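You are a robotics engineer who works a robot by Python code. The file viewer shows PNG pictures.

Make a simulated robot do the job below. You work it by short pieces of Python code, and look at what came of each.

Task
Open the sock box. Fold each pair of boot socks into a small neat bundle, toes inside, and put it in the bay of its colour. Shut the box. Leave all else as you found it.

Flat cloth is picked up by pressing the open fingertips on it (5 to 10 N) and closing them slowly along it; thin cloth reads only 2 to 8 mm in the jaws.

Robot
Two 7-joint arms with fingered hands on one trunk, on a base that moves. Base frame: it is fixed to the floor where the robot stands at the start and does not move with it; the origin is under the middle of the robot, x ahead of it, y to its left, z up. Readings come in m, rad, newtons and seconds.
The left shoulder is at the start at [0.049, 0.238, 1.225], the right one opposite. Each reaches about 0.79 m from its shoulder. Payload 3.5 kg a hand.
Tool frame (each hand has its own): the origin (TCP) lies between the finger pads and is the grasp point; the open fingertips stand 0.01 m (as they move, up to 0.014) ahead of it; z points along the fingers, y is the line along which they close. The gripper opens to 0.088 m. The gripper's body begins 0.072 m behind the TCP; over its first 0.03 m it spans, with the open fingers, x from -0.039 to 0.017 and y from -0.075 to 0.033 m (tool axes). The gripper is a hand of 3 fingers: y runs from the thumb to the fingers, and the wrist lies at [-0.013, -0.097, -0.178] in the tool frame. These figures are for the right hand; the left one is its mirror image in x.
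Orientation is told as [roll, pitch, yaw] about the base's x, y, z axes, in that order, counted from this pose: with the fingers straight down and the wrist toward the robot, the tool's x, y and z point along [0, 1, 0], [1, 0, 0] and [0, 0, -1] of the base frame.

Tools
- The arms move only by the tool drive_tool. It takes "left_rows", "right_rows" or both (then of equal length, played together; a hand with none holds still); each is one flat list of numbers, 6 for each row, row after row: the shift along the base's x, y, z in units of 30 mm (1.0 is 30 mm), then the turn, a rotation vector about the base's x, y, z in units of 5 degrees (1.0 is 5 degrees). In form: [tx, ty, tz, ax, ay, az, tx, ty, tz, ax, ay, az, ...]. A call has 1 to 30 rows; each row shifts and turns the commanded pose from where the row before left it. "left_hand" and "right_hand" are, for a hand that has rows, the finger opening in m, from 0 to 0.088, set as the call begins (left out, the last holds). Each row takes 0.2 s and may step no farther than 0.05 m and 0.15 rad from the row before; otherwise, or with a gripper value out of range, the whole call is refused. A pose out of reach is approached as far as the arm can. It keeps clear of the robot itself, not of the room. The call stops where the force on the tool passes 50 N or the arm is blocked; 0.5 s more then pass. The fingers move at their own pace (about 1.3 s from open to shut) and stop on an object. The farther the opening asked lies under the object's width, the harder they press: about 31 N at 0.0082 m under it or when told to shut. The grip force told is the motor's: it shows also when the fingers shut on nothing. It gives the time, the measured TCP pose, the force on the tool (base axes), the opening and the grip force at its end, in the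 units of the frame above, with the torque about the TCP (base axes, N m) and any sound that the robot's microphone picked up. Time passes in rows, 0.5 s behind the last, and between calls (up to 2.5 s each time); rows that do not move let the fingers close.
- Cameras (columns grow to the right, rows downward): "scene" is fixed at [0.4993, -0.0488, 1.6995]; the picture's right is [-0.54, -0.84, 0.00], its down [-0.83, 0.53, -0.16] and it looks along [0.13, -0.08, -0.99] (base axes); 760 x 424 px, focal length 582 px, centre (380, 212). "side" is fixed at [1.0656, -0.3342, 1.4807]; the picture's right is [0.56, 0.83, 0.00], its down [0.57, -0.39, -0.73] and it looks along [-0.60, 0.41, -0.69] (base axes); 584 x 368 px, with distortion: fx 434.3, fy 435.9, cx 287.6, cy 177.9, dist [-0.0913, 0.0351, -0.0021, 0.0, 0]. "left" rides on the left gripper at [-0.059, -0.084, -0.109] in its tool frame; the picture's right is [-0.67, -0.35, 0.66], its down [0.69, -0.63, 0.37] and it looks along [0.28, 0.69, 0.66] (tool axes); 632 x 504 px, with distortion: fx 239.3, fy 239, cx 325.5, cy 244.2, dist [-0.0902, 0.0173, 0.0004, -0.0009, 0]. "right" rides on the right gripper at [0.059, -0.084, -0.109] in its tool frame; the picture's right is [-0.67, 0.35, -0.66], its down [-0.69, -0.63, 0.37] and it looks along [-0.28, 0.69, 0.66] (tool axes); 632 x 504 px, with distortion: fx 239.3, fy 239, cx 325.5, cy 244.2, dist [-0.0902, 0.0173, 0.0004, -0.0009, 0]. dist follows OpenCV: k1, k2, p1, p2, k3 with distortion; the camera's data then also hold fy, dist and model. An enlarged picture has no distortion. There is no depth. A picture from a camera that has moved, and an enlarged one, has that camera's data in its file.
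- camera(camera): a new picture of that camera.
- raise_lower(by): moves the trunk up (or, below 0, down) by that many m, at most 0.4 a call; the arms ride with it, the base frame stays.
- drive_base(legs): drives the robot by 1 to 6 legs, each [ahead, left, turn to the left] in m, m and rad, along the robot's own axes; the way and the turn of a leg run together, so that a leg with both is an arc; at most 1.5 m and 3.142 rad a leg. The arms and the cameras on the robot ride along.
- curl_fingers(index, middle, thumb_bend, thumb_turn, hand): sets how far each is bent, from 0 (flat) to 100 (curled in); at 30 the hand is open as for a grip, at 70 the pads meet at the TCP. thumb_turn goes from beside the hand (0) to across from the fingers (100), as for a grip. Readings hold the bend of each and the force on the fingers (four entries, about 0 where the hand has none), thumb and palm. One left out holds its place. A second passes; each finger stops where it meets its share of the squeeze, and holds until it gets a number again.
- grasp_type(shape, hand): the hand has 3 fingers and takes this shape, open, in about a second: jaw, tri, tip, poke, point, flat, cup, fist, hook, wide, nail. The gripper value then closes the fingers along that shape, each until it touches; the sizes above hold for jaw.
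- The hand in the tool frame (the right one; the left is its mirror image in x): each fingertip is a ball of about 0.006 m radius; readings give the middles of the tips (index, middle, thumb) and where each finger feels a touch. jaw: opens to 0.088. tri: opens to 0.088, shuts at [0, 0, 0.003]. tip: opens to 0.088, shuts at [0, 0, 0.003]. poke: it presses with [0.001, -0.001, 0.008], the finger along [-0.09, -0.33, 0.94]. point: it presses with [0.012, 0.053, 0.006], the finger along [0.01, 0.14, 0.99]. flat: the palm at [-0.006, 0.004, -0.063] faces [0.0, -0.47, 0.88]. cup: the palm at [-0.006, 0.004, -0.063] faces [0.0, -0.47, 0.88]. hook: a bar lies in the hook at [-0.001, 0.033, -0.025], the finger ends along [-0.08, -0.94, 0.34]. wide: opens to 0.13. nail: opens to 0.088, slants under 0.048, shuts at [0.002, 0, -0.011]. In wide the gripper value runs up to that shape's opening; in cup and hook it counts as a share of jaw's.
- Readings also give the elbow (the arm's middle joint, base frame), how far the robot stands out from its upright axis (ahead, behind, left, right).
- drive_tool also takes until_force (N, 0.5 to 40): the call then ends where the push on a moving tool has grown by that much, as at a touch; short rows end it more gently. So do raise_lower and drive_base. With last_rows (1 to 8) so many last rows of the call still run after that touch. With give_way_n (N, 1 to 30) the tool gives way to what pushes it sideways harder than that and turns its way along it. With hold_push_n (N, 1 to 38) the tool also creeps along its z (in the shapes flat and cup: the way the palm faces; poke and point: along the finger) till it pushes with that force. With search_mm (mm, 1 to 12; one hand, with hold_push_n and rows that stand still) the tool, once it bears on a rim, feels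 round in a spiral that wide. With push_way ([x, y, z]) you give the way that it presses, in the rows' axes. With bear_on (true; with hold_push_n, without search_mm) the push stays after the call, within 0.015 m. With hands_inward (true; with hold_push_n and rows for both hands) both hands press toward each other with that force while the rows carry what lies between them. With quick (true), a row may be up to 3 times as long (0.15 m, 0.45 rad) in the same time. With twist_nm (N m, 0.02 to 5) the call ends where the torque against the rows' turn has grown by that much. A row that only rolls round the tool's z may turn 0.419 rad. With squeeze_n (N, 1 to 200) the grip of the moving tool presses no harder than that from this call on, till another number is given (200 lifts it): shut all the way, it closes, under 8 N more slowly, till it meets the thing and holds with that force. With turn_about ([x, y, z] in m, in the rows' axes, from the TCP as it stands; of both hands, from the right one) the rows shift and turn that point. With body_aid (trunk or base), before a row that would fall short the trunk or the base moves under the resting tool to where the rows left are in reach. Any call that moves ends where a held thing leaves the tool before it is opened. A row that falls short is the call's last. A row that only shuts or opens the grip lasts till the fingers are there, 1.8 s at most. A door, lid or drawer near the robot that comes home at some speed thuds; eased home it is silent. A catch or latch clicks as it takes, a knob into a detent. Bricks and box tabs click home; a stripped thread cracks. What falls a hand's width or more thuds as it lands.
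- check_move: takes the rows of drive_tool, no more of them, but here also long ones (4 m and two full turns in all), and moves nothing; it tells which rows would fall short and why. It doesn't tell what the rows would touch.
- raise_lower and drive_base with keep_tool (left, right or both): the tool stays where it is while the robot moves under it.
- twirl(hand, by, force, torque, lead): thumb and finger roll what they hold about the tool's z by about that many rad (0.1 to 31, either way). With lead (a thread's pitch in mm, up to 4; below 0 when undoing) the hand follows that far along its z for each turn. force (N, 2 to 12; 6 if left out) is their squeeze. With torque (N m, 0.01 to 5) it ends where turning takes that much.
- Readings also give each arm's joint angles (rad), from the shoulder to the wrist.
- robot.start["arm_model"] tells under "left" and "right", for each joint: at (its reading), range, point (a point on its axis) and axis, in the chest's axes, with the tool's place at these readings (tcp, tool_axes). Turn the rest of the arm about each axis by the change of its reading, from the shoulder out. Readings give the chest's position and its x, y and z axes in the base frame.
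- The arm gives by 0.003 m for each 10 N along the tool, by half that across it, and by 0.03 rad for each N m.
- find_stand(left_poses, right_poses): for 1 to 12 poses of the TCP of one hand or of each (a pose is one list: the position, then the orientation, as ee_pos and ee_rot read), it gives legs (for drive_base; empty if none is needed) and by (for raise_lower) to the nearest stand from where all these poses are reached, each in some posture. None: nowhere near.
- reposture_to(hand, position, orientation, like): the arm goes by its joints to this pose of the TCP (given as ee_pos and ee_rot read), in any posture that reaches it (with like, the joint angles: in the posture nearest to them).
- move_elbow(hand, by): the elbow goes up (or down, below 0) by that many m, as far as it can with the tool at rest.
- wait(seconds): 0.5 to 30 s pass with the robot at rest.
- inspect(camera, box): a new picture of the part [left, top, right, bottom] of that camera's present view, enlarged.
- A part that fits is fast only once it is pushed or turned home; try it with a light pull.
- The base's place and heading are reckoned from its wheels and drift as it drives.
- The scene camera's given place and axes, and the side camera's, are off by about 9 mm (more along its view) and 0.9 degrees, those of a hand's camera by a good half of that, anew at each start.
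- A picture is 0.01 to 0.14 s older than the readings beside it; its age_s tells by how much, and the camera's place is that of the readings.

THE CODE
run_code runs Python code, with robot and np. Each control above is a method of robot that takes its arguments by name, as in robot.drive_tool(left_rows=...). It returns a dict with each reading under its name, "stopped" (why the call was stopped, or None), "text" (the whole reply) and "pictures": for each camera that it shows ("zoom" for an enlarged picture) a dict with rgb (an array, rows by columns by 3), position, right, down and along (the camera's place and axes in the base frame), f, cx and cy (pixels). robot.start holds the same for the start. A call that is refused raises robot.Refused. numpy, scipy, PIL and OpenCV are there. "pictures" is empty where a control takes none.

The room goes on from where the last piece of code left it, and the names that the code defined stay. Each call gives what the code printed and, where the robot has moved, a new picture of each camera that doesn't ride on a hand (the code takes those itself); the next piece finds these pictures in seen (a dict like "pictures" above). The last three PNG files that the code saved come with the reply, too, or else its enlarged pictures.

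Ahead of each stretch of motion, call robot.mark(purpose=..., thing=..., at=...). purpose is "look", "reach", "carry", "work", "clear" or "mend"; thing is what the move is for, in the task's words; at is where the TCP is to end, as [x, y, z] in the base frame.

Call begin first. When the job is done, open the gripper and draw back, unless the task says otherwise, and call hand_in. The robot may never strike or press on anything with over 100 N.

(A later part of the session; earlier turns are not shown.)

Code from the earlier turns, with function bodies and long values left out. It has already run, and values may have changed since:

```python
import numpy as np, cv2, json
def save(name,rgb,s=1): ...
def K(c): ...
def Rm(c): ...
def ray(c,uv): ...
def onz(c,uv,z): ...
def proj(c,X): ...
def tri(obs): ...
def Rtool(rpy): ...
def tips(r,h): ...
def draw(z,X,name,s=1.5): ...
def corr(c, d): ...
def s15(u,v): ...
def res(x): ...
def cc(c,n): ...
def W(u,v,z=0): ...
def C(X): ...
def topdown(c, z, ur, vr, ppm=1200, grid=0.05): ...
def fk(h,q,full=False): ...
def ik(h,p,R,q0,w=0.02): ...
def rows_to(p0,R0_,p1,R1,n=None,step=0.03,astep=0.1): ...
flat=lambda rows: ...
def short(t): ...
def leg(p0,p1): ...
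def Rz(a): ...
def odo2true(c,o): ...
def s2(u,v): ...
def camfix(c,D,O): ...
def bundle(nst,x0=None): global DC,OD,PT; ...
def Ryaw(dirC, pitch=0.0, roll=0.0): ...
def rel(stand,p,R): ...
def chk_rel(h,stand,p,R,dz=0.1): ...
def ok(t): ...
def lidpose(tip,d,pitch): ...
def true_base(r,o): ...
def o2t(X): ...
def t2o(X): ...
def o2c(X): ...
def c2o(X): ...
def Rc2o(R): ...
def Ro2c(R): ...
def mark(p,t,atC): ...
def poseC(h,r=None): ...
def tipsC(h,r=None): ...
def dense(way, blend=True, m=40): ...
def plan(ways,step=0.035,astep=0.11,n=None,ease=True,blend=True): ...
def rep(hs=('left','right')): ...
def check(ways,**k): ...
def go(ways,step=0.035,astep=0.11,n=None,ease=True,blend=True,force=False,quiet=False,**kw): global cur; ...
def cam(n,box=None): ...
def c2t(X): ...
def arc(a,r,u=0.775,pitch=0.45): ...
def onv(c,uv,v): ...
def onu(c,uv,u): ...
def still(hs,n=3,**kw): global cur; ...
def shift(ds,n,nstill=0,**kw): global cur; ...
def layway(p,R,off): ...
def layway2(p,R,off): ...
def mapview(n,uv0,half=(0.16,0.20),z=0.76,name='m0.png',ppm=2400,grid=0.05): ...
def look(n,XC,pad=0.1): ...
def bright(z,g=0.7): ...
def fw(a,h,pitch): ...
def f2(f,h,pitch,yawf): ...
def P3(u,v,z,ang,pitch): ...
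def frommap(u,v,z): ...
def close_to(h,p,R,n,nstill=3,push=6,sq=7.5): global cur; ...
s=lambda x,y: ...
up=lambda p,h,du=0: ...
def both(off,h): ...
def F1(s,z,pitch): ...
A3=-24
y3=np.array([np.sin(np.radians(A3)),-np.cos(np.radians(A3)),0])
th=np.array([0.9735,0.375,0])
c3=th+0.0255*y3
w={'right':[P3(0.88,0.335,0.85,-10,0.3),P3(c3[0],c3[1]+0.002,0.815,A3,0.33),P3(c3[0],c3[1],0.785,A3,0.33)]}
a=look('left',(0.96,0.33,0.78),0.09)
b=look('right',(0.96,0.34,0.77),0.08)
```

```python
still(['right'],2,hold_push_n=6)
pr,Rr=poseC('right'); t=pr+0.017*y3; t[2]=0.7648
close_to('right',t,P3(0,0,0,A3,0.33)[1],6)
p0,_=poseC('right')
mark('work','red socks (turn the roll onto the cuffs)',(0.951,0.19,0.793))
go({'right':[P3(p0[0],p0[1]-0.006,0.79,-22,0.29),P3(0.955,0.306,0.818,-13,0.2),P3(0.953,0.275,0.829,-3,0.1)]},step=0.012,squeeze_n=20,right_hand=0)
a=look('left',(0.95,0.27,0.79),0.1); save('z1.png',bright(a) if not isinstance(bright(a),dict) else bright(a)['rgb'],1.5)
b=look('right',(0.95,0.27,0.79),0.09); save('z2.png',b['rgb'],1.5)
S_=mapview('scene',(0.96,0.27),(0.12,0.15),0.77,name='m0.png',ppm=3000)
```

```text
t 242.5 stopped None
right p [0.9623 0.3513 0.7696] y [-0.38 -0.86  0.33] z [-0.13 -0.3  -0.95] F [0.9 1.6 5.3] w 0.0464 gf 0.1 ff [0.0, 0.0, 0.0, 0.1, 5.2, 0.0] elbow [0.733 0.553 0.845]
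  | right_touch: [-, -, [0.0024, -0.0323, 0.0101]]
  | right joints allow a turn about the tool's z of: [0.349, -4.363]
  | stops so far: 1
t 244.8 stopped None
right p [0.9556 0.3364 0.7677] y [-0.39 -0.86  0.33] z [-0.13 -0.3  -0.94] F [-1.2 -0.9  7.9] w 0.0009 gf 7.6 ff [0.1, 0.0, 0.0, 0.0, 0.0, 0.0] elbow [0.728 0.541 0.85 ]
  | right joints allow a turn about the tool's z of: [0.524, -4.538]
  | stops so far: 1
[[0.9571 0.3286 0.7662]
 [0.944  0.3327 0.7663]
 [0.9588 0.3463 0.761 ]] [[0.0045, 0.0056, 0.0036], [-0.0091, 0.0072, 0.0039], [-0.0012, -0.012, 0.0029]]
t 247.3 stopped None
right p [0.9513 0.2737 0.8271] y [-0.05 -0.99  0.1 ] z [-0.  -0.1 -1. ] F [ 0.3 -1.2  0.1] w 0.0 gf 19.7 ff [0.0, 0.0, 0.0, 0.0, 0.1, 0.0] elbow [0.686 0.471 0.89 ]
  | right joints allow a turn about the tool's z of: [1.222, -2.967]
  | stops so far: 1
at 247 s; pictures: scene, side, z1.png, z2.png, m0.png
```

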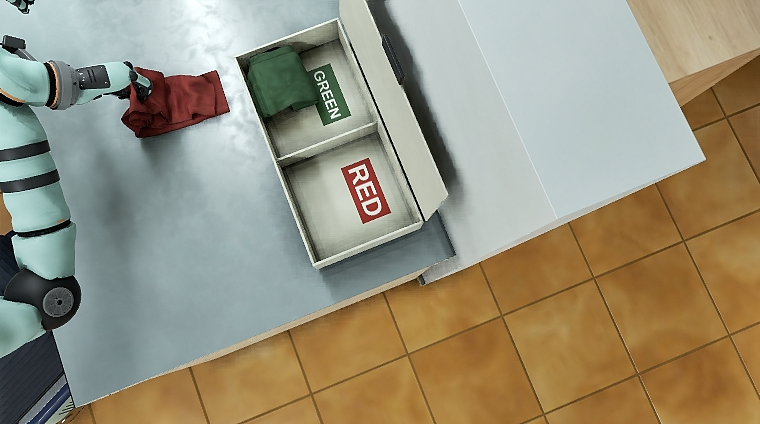

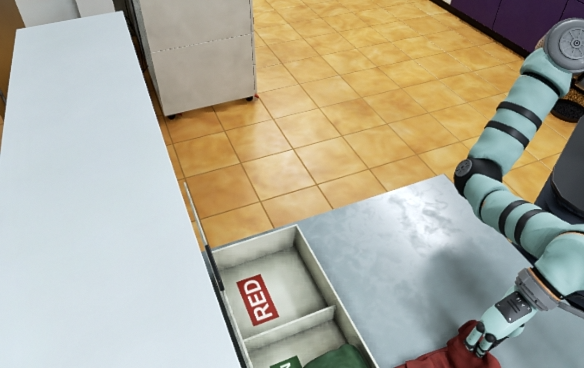

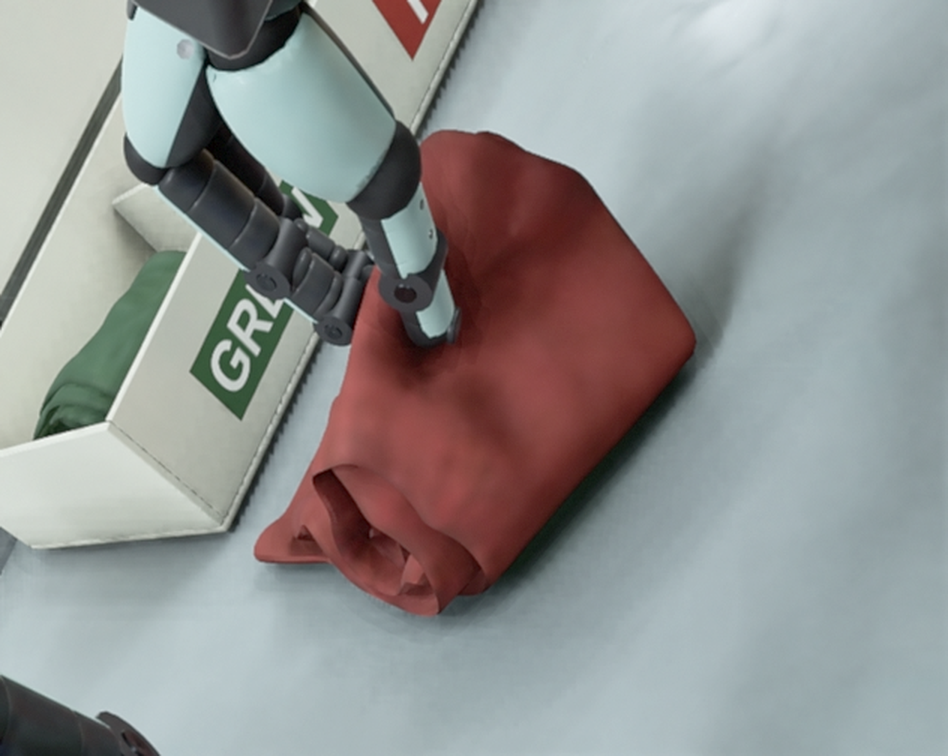

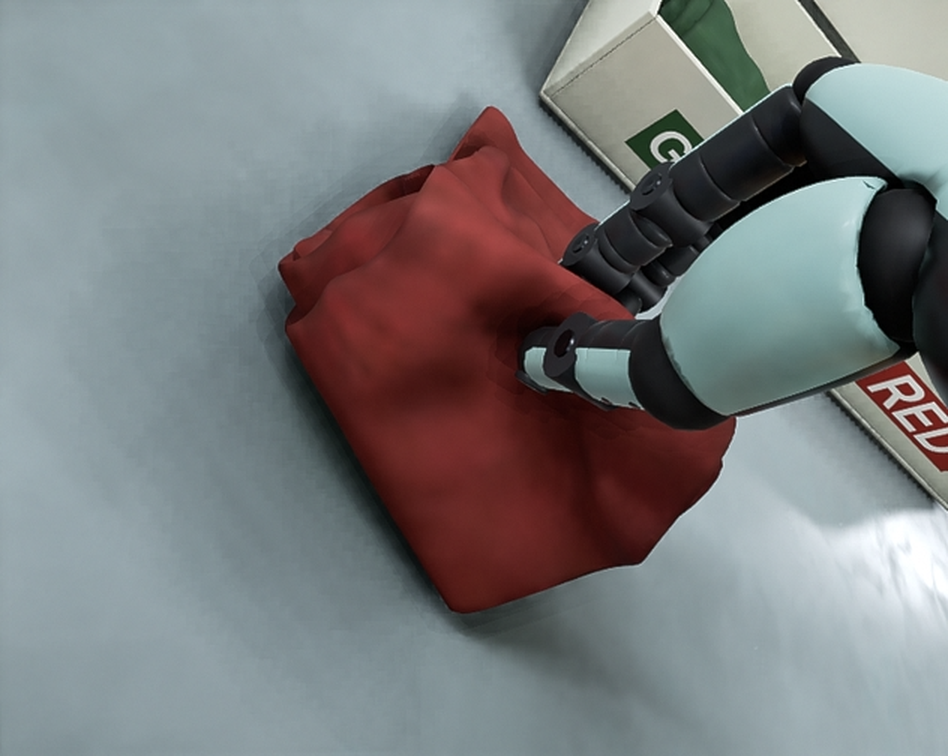

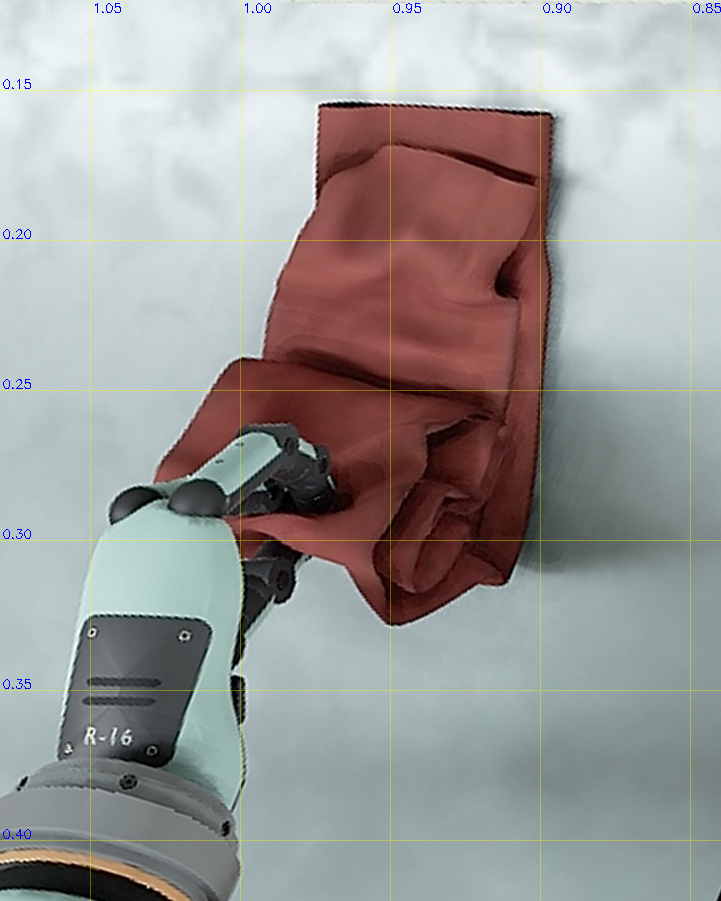

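```python
go({'right':[P3(0.949,0.243,0.820,5,0.02),P3(0.945,0.21,0.808,10,-0.08),P3(0.941,0.182,0.796,13,-0.15)]},step=0.011)
a=look('left',(0.945,0.22,0.78),0.1); save('z1.png',bright(a) if not isinstance(bright(a),dict) else bright(a)['rgb'],1.5)
b=look('right',(0.945,0.22,0.78),0.09); save('z2.png',b['rgb'],1.5)
S_=mapview('scene',(0.95,0.23),(0.12,0.12),0.775,name='m0.png',ppm=3200)
```

```text
t 249.9 stopped None
right p [0.9418 0.1823 0.7957] y [ 0.21 -0.97 -0.15] z [-0.03  0.15 -0.99] F [-0.9 -0.6 -0.1] w 0.0 gf 20.2 ff [0.0, 0.0, 0.1, 0.1, 0.1, 0.0] elbow [0.688 0.426 0.955]
  | right joints allow a turn about the tool's z of: [0.698, -1.222]
  | stops so far: 1
at 250 s; pictures: scene, side, z1.png, z2.png, m0.png
```

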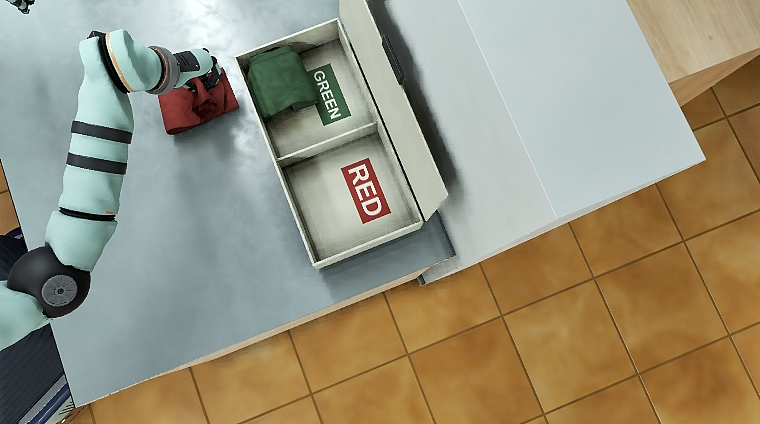

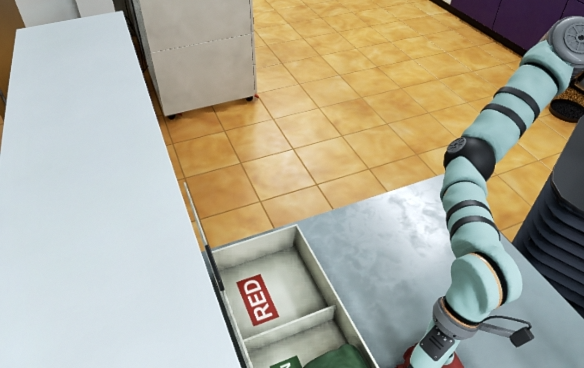

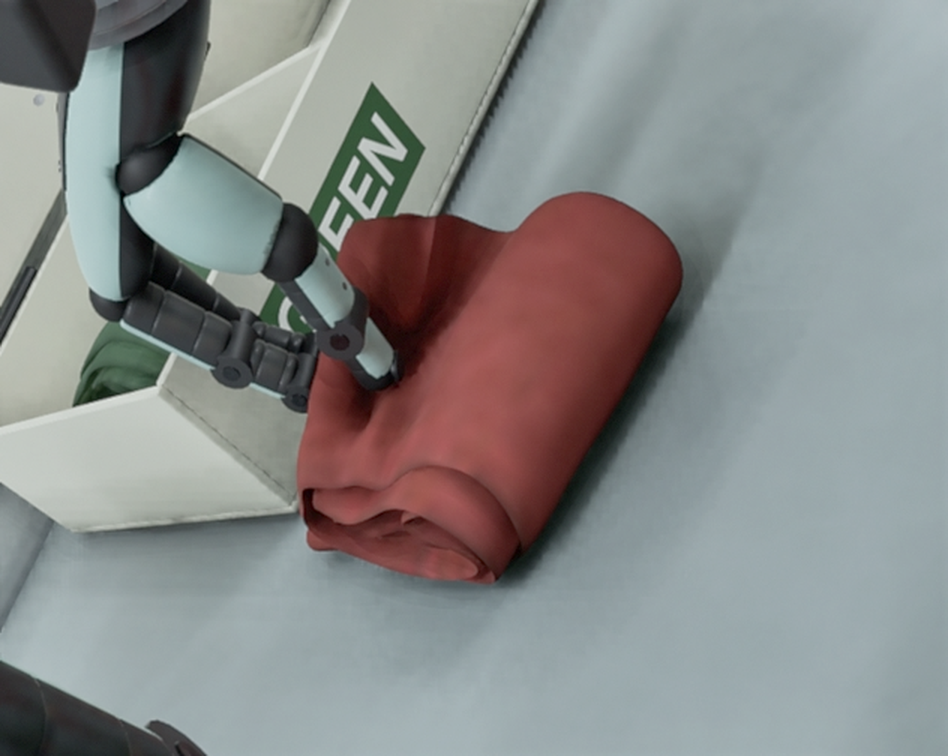

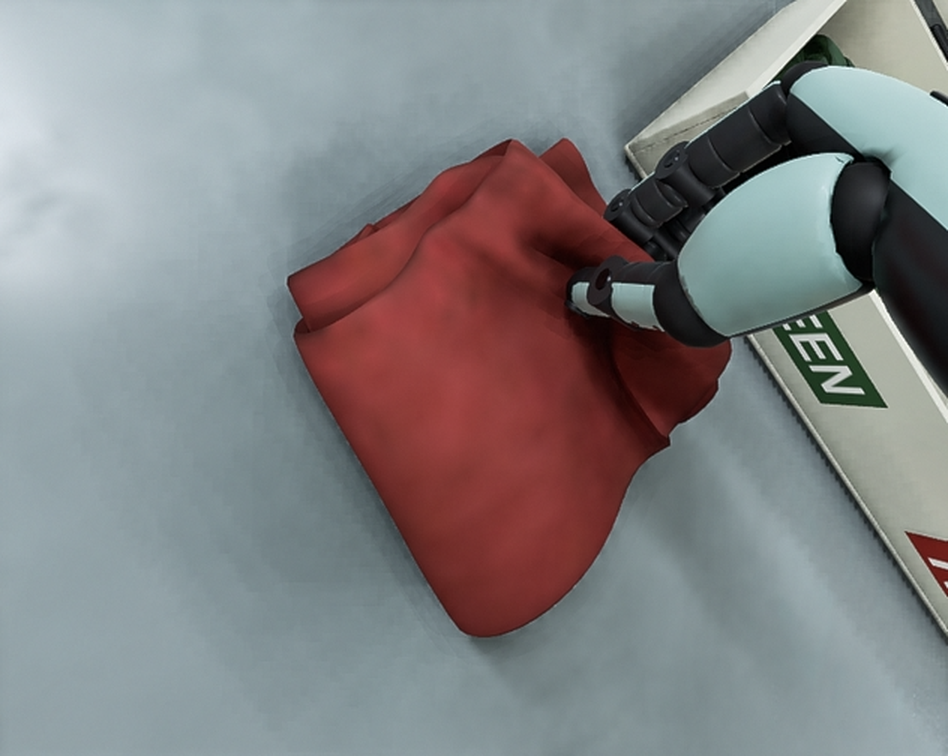

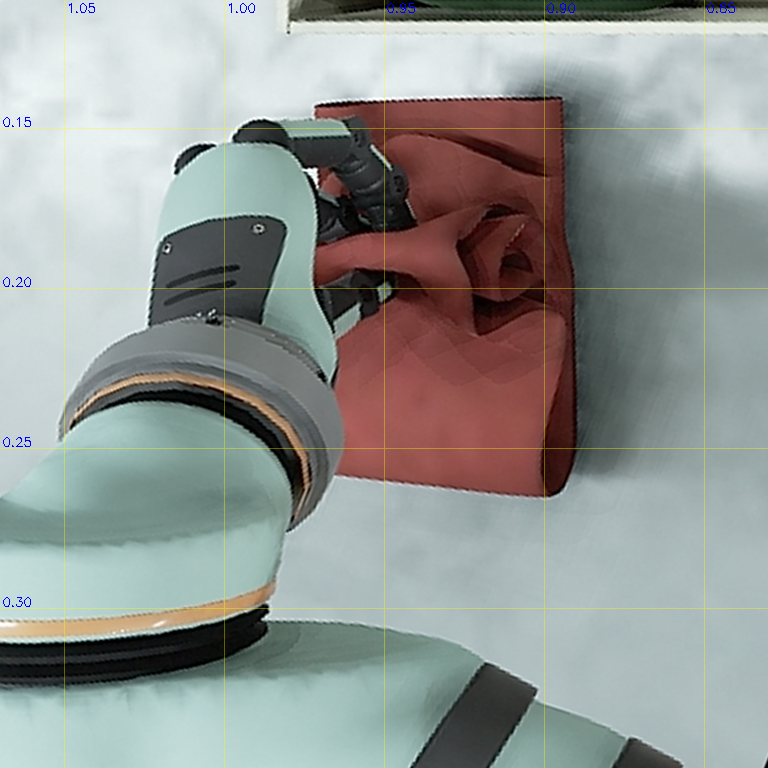

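```python
go({'right':[P3(0.941,0.178,0.789,13,-0.17)]},n=2,until_force=4)
mark('clear','red socks',(0.941,0.185,0.83))
go({'right':[P3(0.941,0.182,0.794,13,-0.15)]},n=3,right_hand=0.046)
mark('reach','red sock bundle',(0.938,0.245,0.772))
go({'right':[P3(0.941,0.184,0.826,12,-0.1),P3(0.94,0.215,0.843,8,0.12),P3(0.938,0.247,0.828,3,0.36)]},step=0.022,right_hand=0.066)
a=look('left',(0.945,0.21,0.78),0.1); save('z1.png',bright(a) if not isinstance(bright(a),dict) else bright(a)['rgb'],1.5)
b=look('right',(0.945,0.21,0.78),0.09); save('z2.png',b['rgb'],1.5)
S_=mapview('scene',(0.95,0.22),(0.12,0.12),0.775,name='m0.png',ppm=3200)
```

```text
t 250.6 stopped None
right p [0.9415 0.176  0.7901] y [ 0.23 -0.96 -0.17] z [-0.04  0.16 -0.99] F [-0.1  0.4  0.7] w 0.0 gf 20.1 ff [0.0, 0.1, 0.0, 0.1, 0.1, 0.0] elbow [0.69  0.422 0.957]
  | right joints allow a turn about the tool's z of: [0.698, -1.047]
  | stops so far: 1
t 251.8 stopped None
right p [0.9416 0.183  0.7928] y [ 0.23 -0.96 -0.15] z [-0.03  0.15 -0.99] F [ 0.  -0.1  0.3] w 0.0447 gf 0.0 ff [0.0, 0.0, 0.0, 0.0, 0.0, 0.0] elbow [0.685 0.426 0.953]
  | right joints allow a turn about the tool's z of: [0.873, -1.222]
  | stops so far: 1
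t 253.7 stopped None
right p [0.9371 0.2485 0.8278] y [ 0.04 -0.93  0.36] z [ 0.02 -0.36 -0.93] F [-0.1  0.9 -0.2] w 0.0671 gf 0.0 ff [0.0, 0.0, 0.1, 0.0, 0.0, 0.1] elbow [0.644 0.46  0.889]
  | right joints allow a turn about the tool's z of: [1.396, -5.411]
  | stops so far: 1
at 254 s; pictures: scene, side, z1.png, z2.png, m0.png
```

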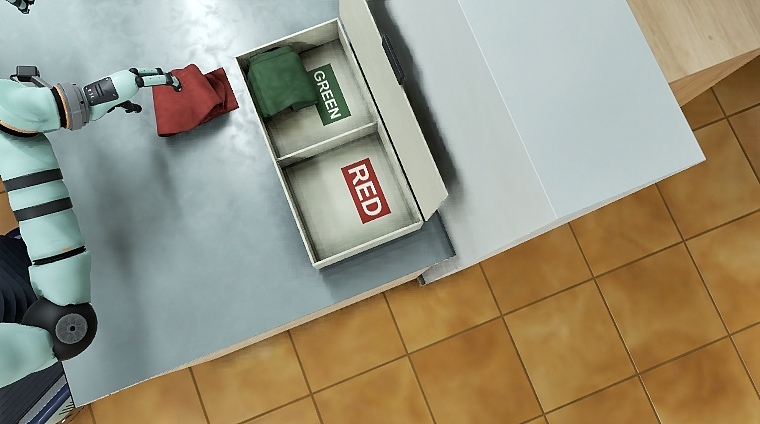

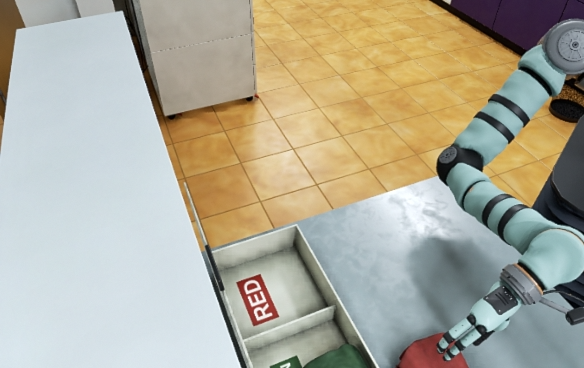

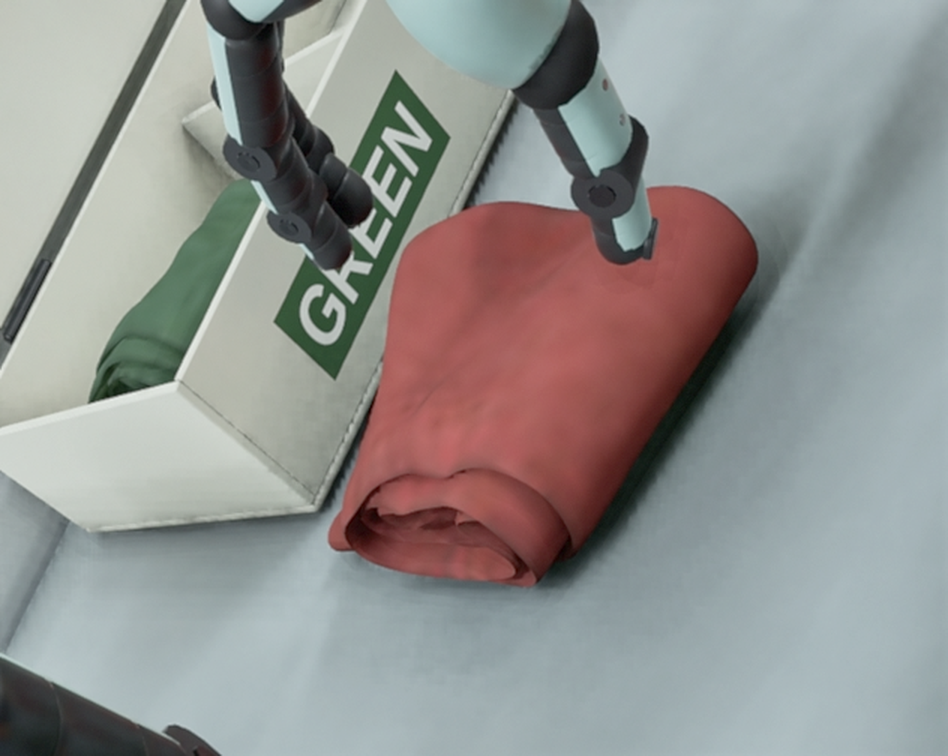

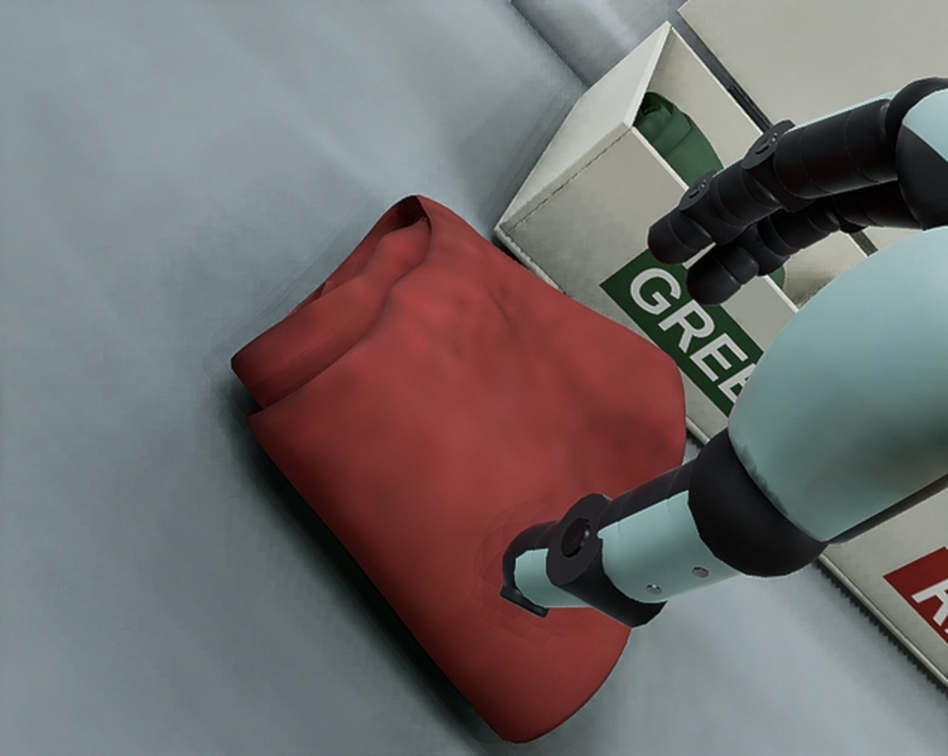

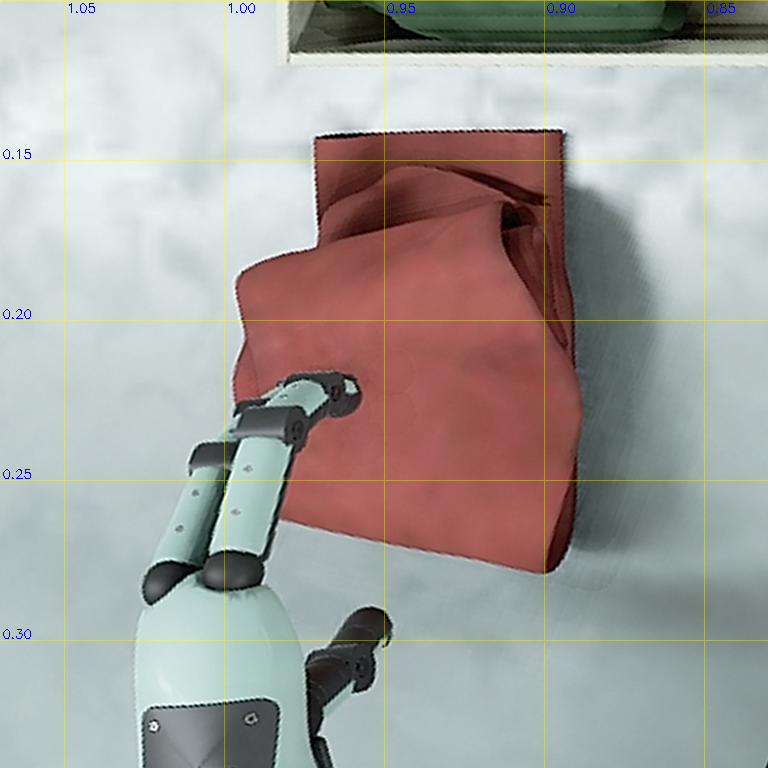

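```python
print(tipsC('right'))
A4=-4
go({'right':[P3(0.937,0.249,0.792,A4,0.36)]},n=3,quiet=True)
go({'right':[P3(0.937,0.249,0.771,A4,0.36)]},n=4,until_force=4)
still(['right'],2,hold_push_n=6)
print(tipsC('right'))
a=look('left',(0.945,0.22,0.78),0.1); save('z1.png',bright(a) if not isinstance(bright(a),dict) else bright(a)['rgb'],1.5)
b=look('right',(0.94,0.23,0.78),0.09); save('z2.png',b['rgb'],1.5)
```

```text
[[0.9441 0.2113 0.8392]
 [0.9296 0.2102 0.8393]
 [0.9346 0.2852 0.8105]]
t 256.5 stopped stopped in row 4 (right hand): the force on the tool changed by as much as was asked; the commanded pose now lies on the row's line, as far along as the tool got
right p [0.9375 0.2488 0.7752] y [-0.06 -0.93  0.35] z [-0.02 -0.35 -0.94] F [-0.6 -0.3 -0.1] w 0.0671 gf 0.0 ff [0.0, 0.0, 0.0, 0.1, 0.0, 0.1] elbow [0.656 0.474 0.877]
  | right joints allow a turn about the tool's z of: [1.222, -3.316]
  | stops so far: 1
  | stopped in row 4 (right hand): the force on the tool changed by as much as was asked; the commanded pose now lies on the row's line, as far along as the tool got
t 257.4 stopped None
right p [0.938  0.2485 0.7747] y [-0.07 -0.94  0.35] z [-0.02 -0.35 -0.94] F [-1.4  0.5  6.3] w 0.0665 gf 0.0 ff [0.0, 0.0, 0.0, 0.0, 5.3, 0.0] elbow [0.659 0.477 0.877]
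  | right_touch: [-, -, [0.0026, -0.0453, 0.0084]]
  | right joints allow a turn about the tool's z of: [1.222, -3.316]
  | stops so far: 1
[[0.9405 0.2108 0.7857]
 [0.926  0.2113 0.7859]
 [0.9397 0.2849 0.7581]]
at 258 s; pictures: scene, side, z1.png, z2.png
```

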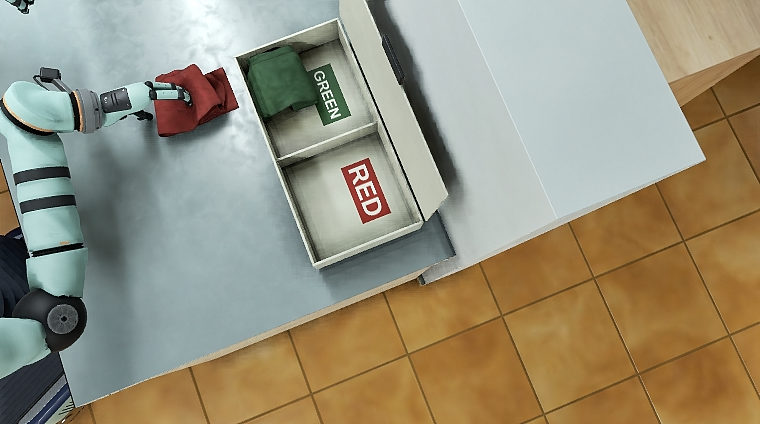

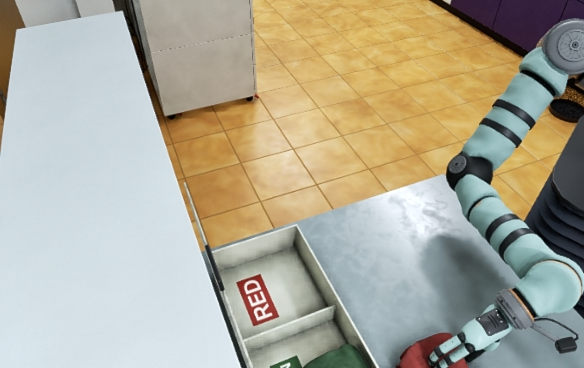

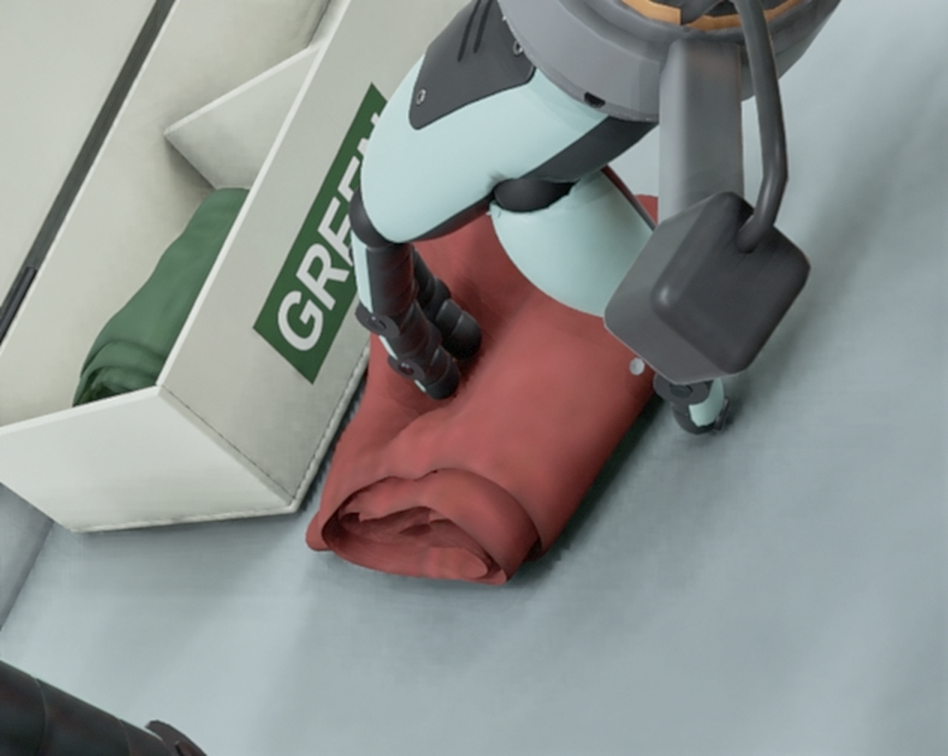

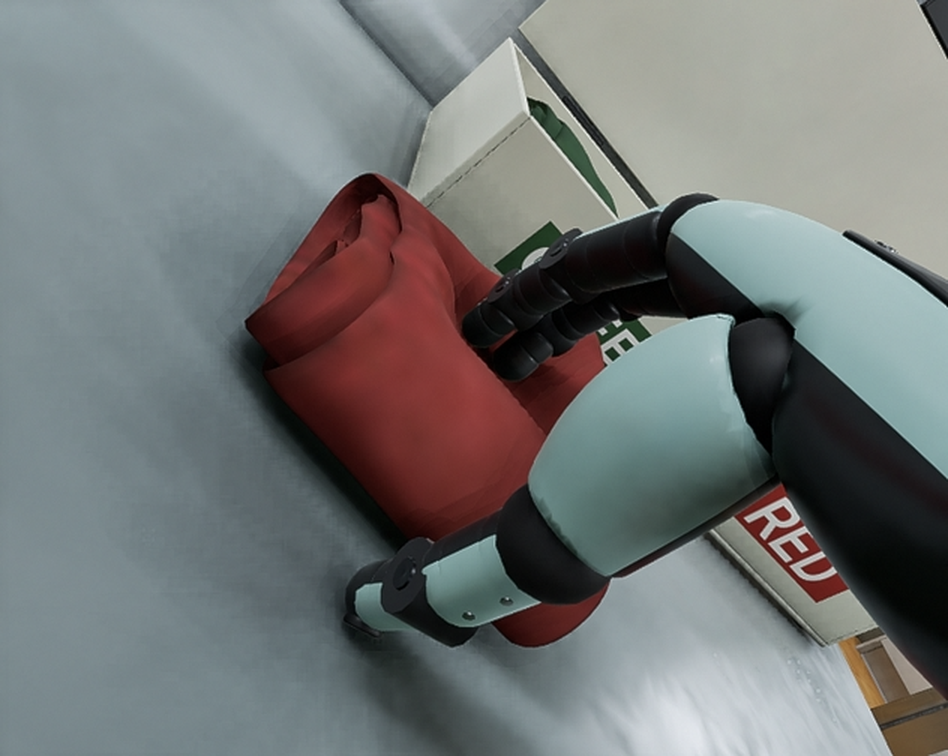

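```python
p,R=P3(0.937,0.224,0.7668,A4,0.52)
close_to('right',p,R,8)
mark('carry','red sock bundle into the red bay',(0.69,0.035,0.787))
go({'right':[P3(0.937,0.224,0.80,A4,0.52),P3(0.93,0.222,0.895,A4,0.5)]},step=0.02,squeeze_n=18,right_hand=0)
a=look('left',(0.93,0.21,0.85),0.11); save('z1.png',bright(a) if not isinstance(bright(a),dict) else bright(a)['rgb'],1.5)
b=look('right',(0.93,0.21,0.85),0.1); save('z2.png',b['rgb'],1.5)
c=look('scene',(0.93,0.21,0.85),0.12); save('z3.png',c['rgb'],1.4)
```

```text
t 260.2 stopped None
right p [0.9366 0.2256 0.7705] y [-0.06 -0.86  0.5 ] z [-0.04 -0.5  -0.87] F [ 0.1 -0.8  5.8] w 0.0126 gf 7.5 ff [0.1, 0.1, 0.0, 0.0, 0.0, 0.1] elbow [0.656 0.469 0.882]
  | right joints allow a turn about the tool's z of: [1.222, -1.745]
  | stops so far: 1
[[0.9409 0.2128 0.7727]
 [0.9266 0.2136 0.7717]
 [0.9379 0.2408 0.7584]] [[0.0052, 0.0119, 0.0043], [-0.0092, 0.0115, 0.0053], [0.0003, -0.0193, 0.0029]]
t 262.5 stopped None
right p [0.93   0.2212 0.8925] y [-0.06 -0.87  0.48] z [-0.03 -0.48 -0.88] F [ 0.6  0.2 -1. ] w 0.0075 gf 17.6 ff [0.0, 0.0, 0.0, 0.1, 0.0, 0.1] elbow [0.664 0.454 0.904]
  | right joints allow a turn about the tool's z of: [1.396, -5.585]
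  | stops so far: 1
at 263 s; pictures: scene, side, z1.png, z2.png, z3.png
```

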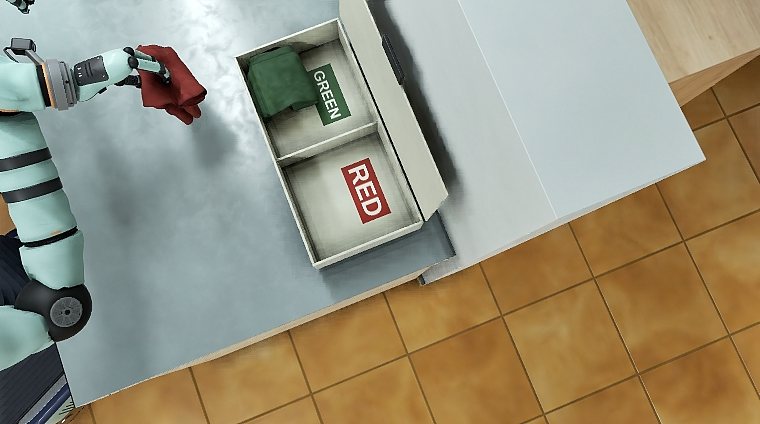

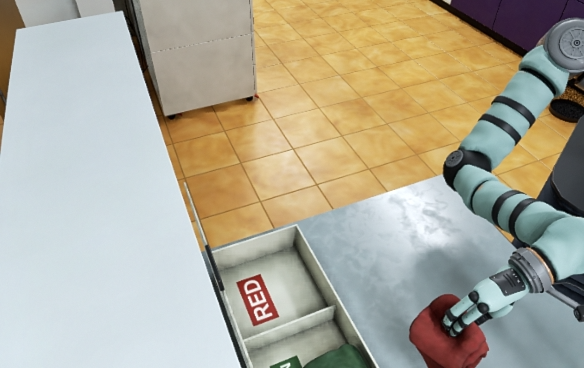

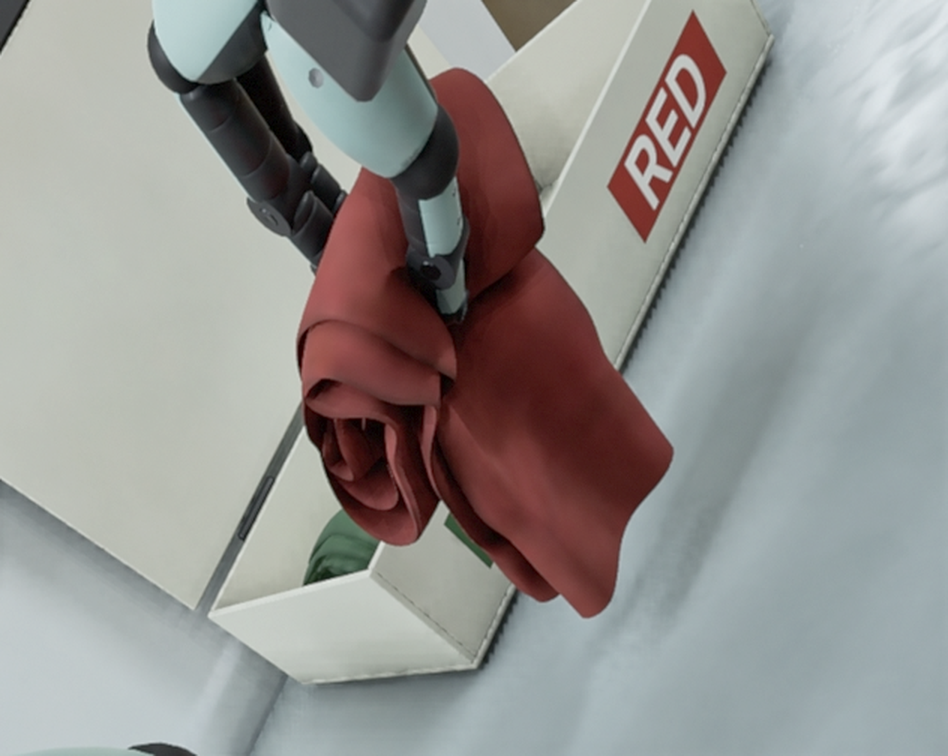

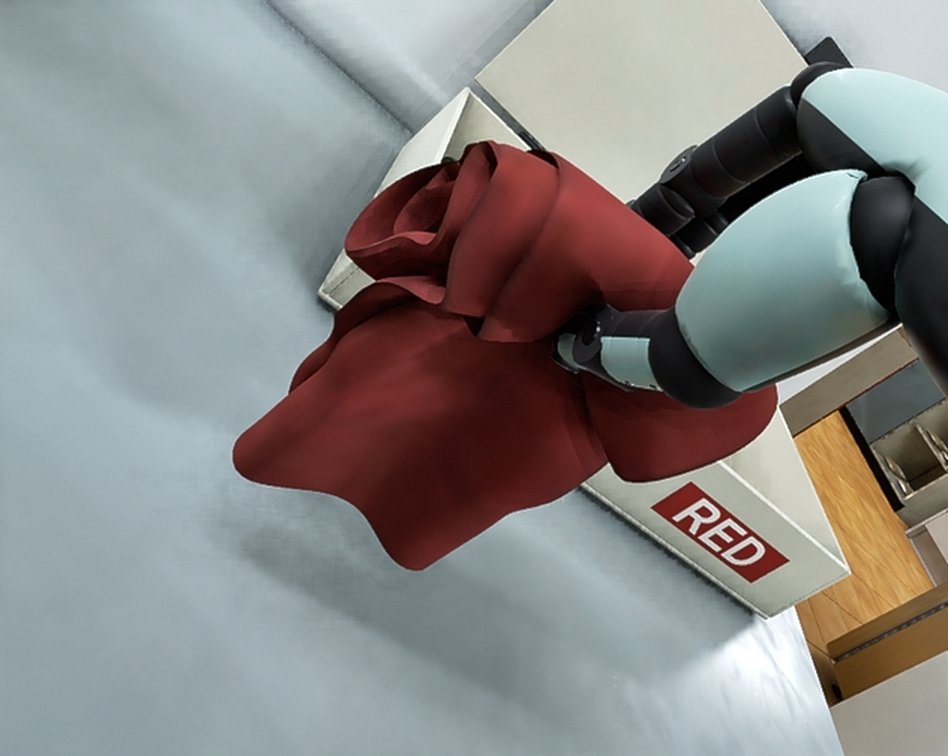

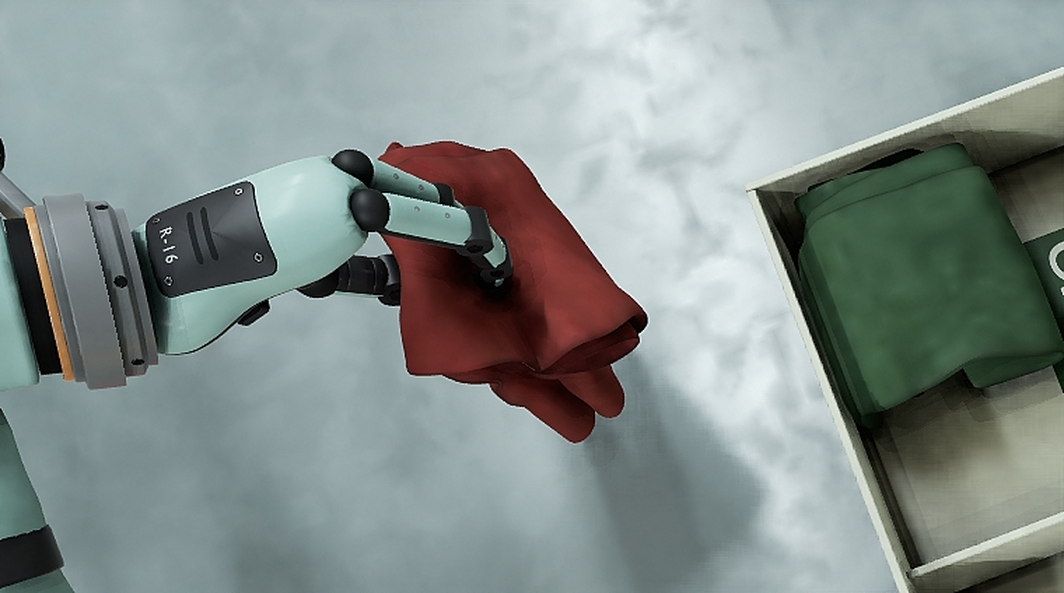

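```python
s=lambda x,y,k=1.5:(x/k,y/k)
pr,_=poseC('right')
for pts in ([(a,s(592,615)),(b,s(237,460))],[(a,s(672,450)),(b,s(415,568)),(c,s(578,440,1.4))],[(a,s(410,543)),(b,s(350,245))],[(a,s(540,240)),(b,s(622,478)),(c,s(408,372,1.4))],[(a,s(547,600)),(b,s(291,390))]):
    X,e=tri(pts); print(np.round(C(X)-pr,4),e)
w={'right':[P3(0.89,0.20,0.945,-3,0.5),P3(0.76,0.14,0.958,-1,0.5),P3(0.70,0.04,0.945,0,0.5),P3(0.692,0.012,0.878,0,0.5),P3(0.692,0.016,0.858,0,0.49),P3(0.692,0.045,0.845,0,0.44),P3(0.692,0.058,0.826,0,0.36),P3(0.692,0.03,0.787,0,0.26)]}
print(check(w))
```

```text
[ 0.0323  0.0025 -0.109 ] [array([ 0.7, -0.4]), array([-0.1, -1.1])]
[-0.035   0.0042 -0.1094] [array([-1. ,  2.8]), array([2.5, 1.1]), array([-0.5,  0.2])]
[ 0.0515 -0.0131 -0.0424] [array([-0.,  0.]), array([-0. ,  0.1])]
[-0.0209  0.0361 -0.0167] [array([ 2.9, -7.9]), array([-2. ,  7.1]), array([ 3.6, -6.7])]
[ 0.0294 -0.0192 -0.1016] [array([-1.7,  0.6]), array([0.1, 2.2])]
every row is in reach
at 263 s; pictures: scene, side
```

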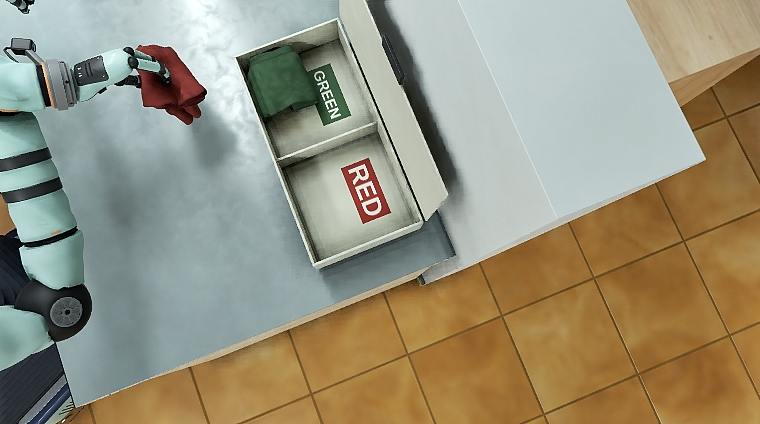

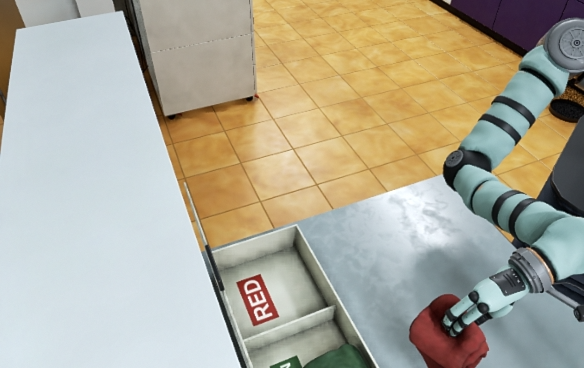

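```python
go({'right':[P3(0.885,0.20,0.945,-3,0.5),P3(0.76,0.145,0.958,-1,0.5),P3(0.697,0.04,0.948,0,0.5),P3(0.69,0.010,0.876,0,0.5)]},step=0.03)
a=look('side',(0.69,0.02,0.81),0.11); save('z1.png',a['rgb'],1.6)
b=look('right',(0.69,0.01,0.82),0.11); save('z2.png',b['rgb'],1.5)
c=look('scene',(0.69,0.02,0.82),0.12); save('z3.png',c['rgb'],1.4)
```

```text
t 267.3 stopped None
right p [0.6905 0.0095 0.8763] y [-0.   -0.88  0.48] z [-0.   -0.48 -0.88] F [-0.4 -0.4 -0.4] w 0.0074 gf 17.7 ff [0.0, 0.1, 0.1, 0.0, 0.0, 0.0] elbow [0.522 0.423 0.967]
  | right joints allow a turn about the tool's z of: [1.396, -0.524]
  | stops so far: 1
at 268 s; pictures: scene, side, z1.png, z2.png, z3.png
```

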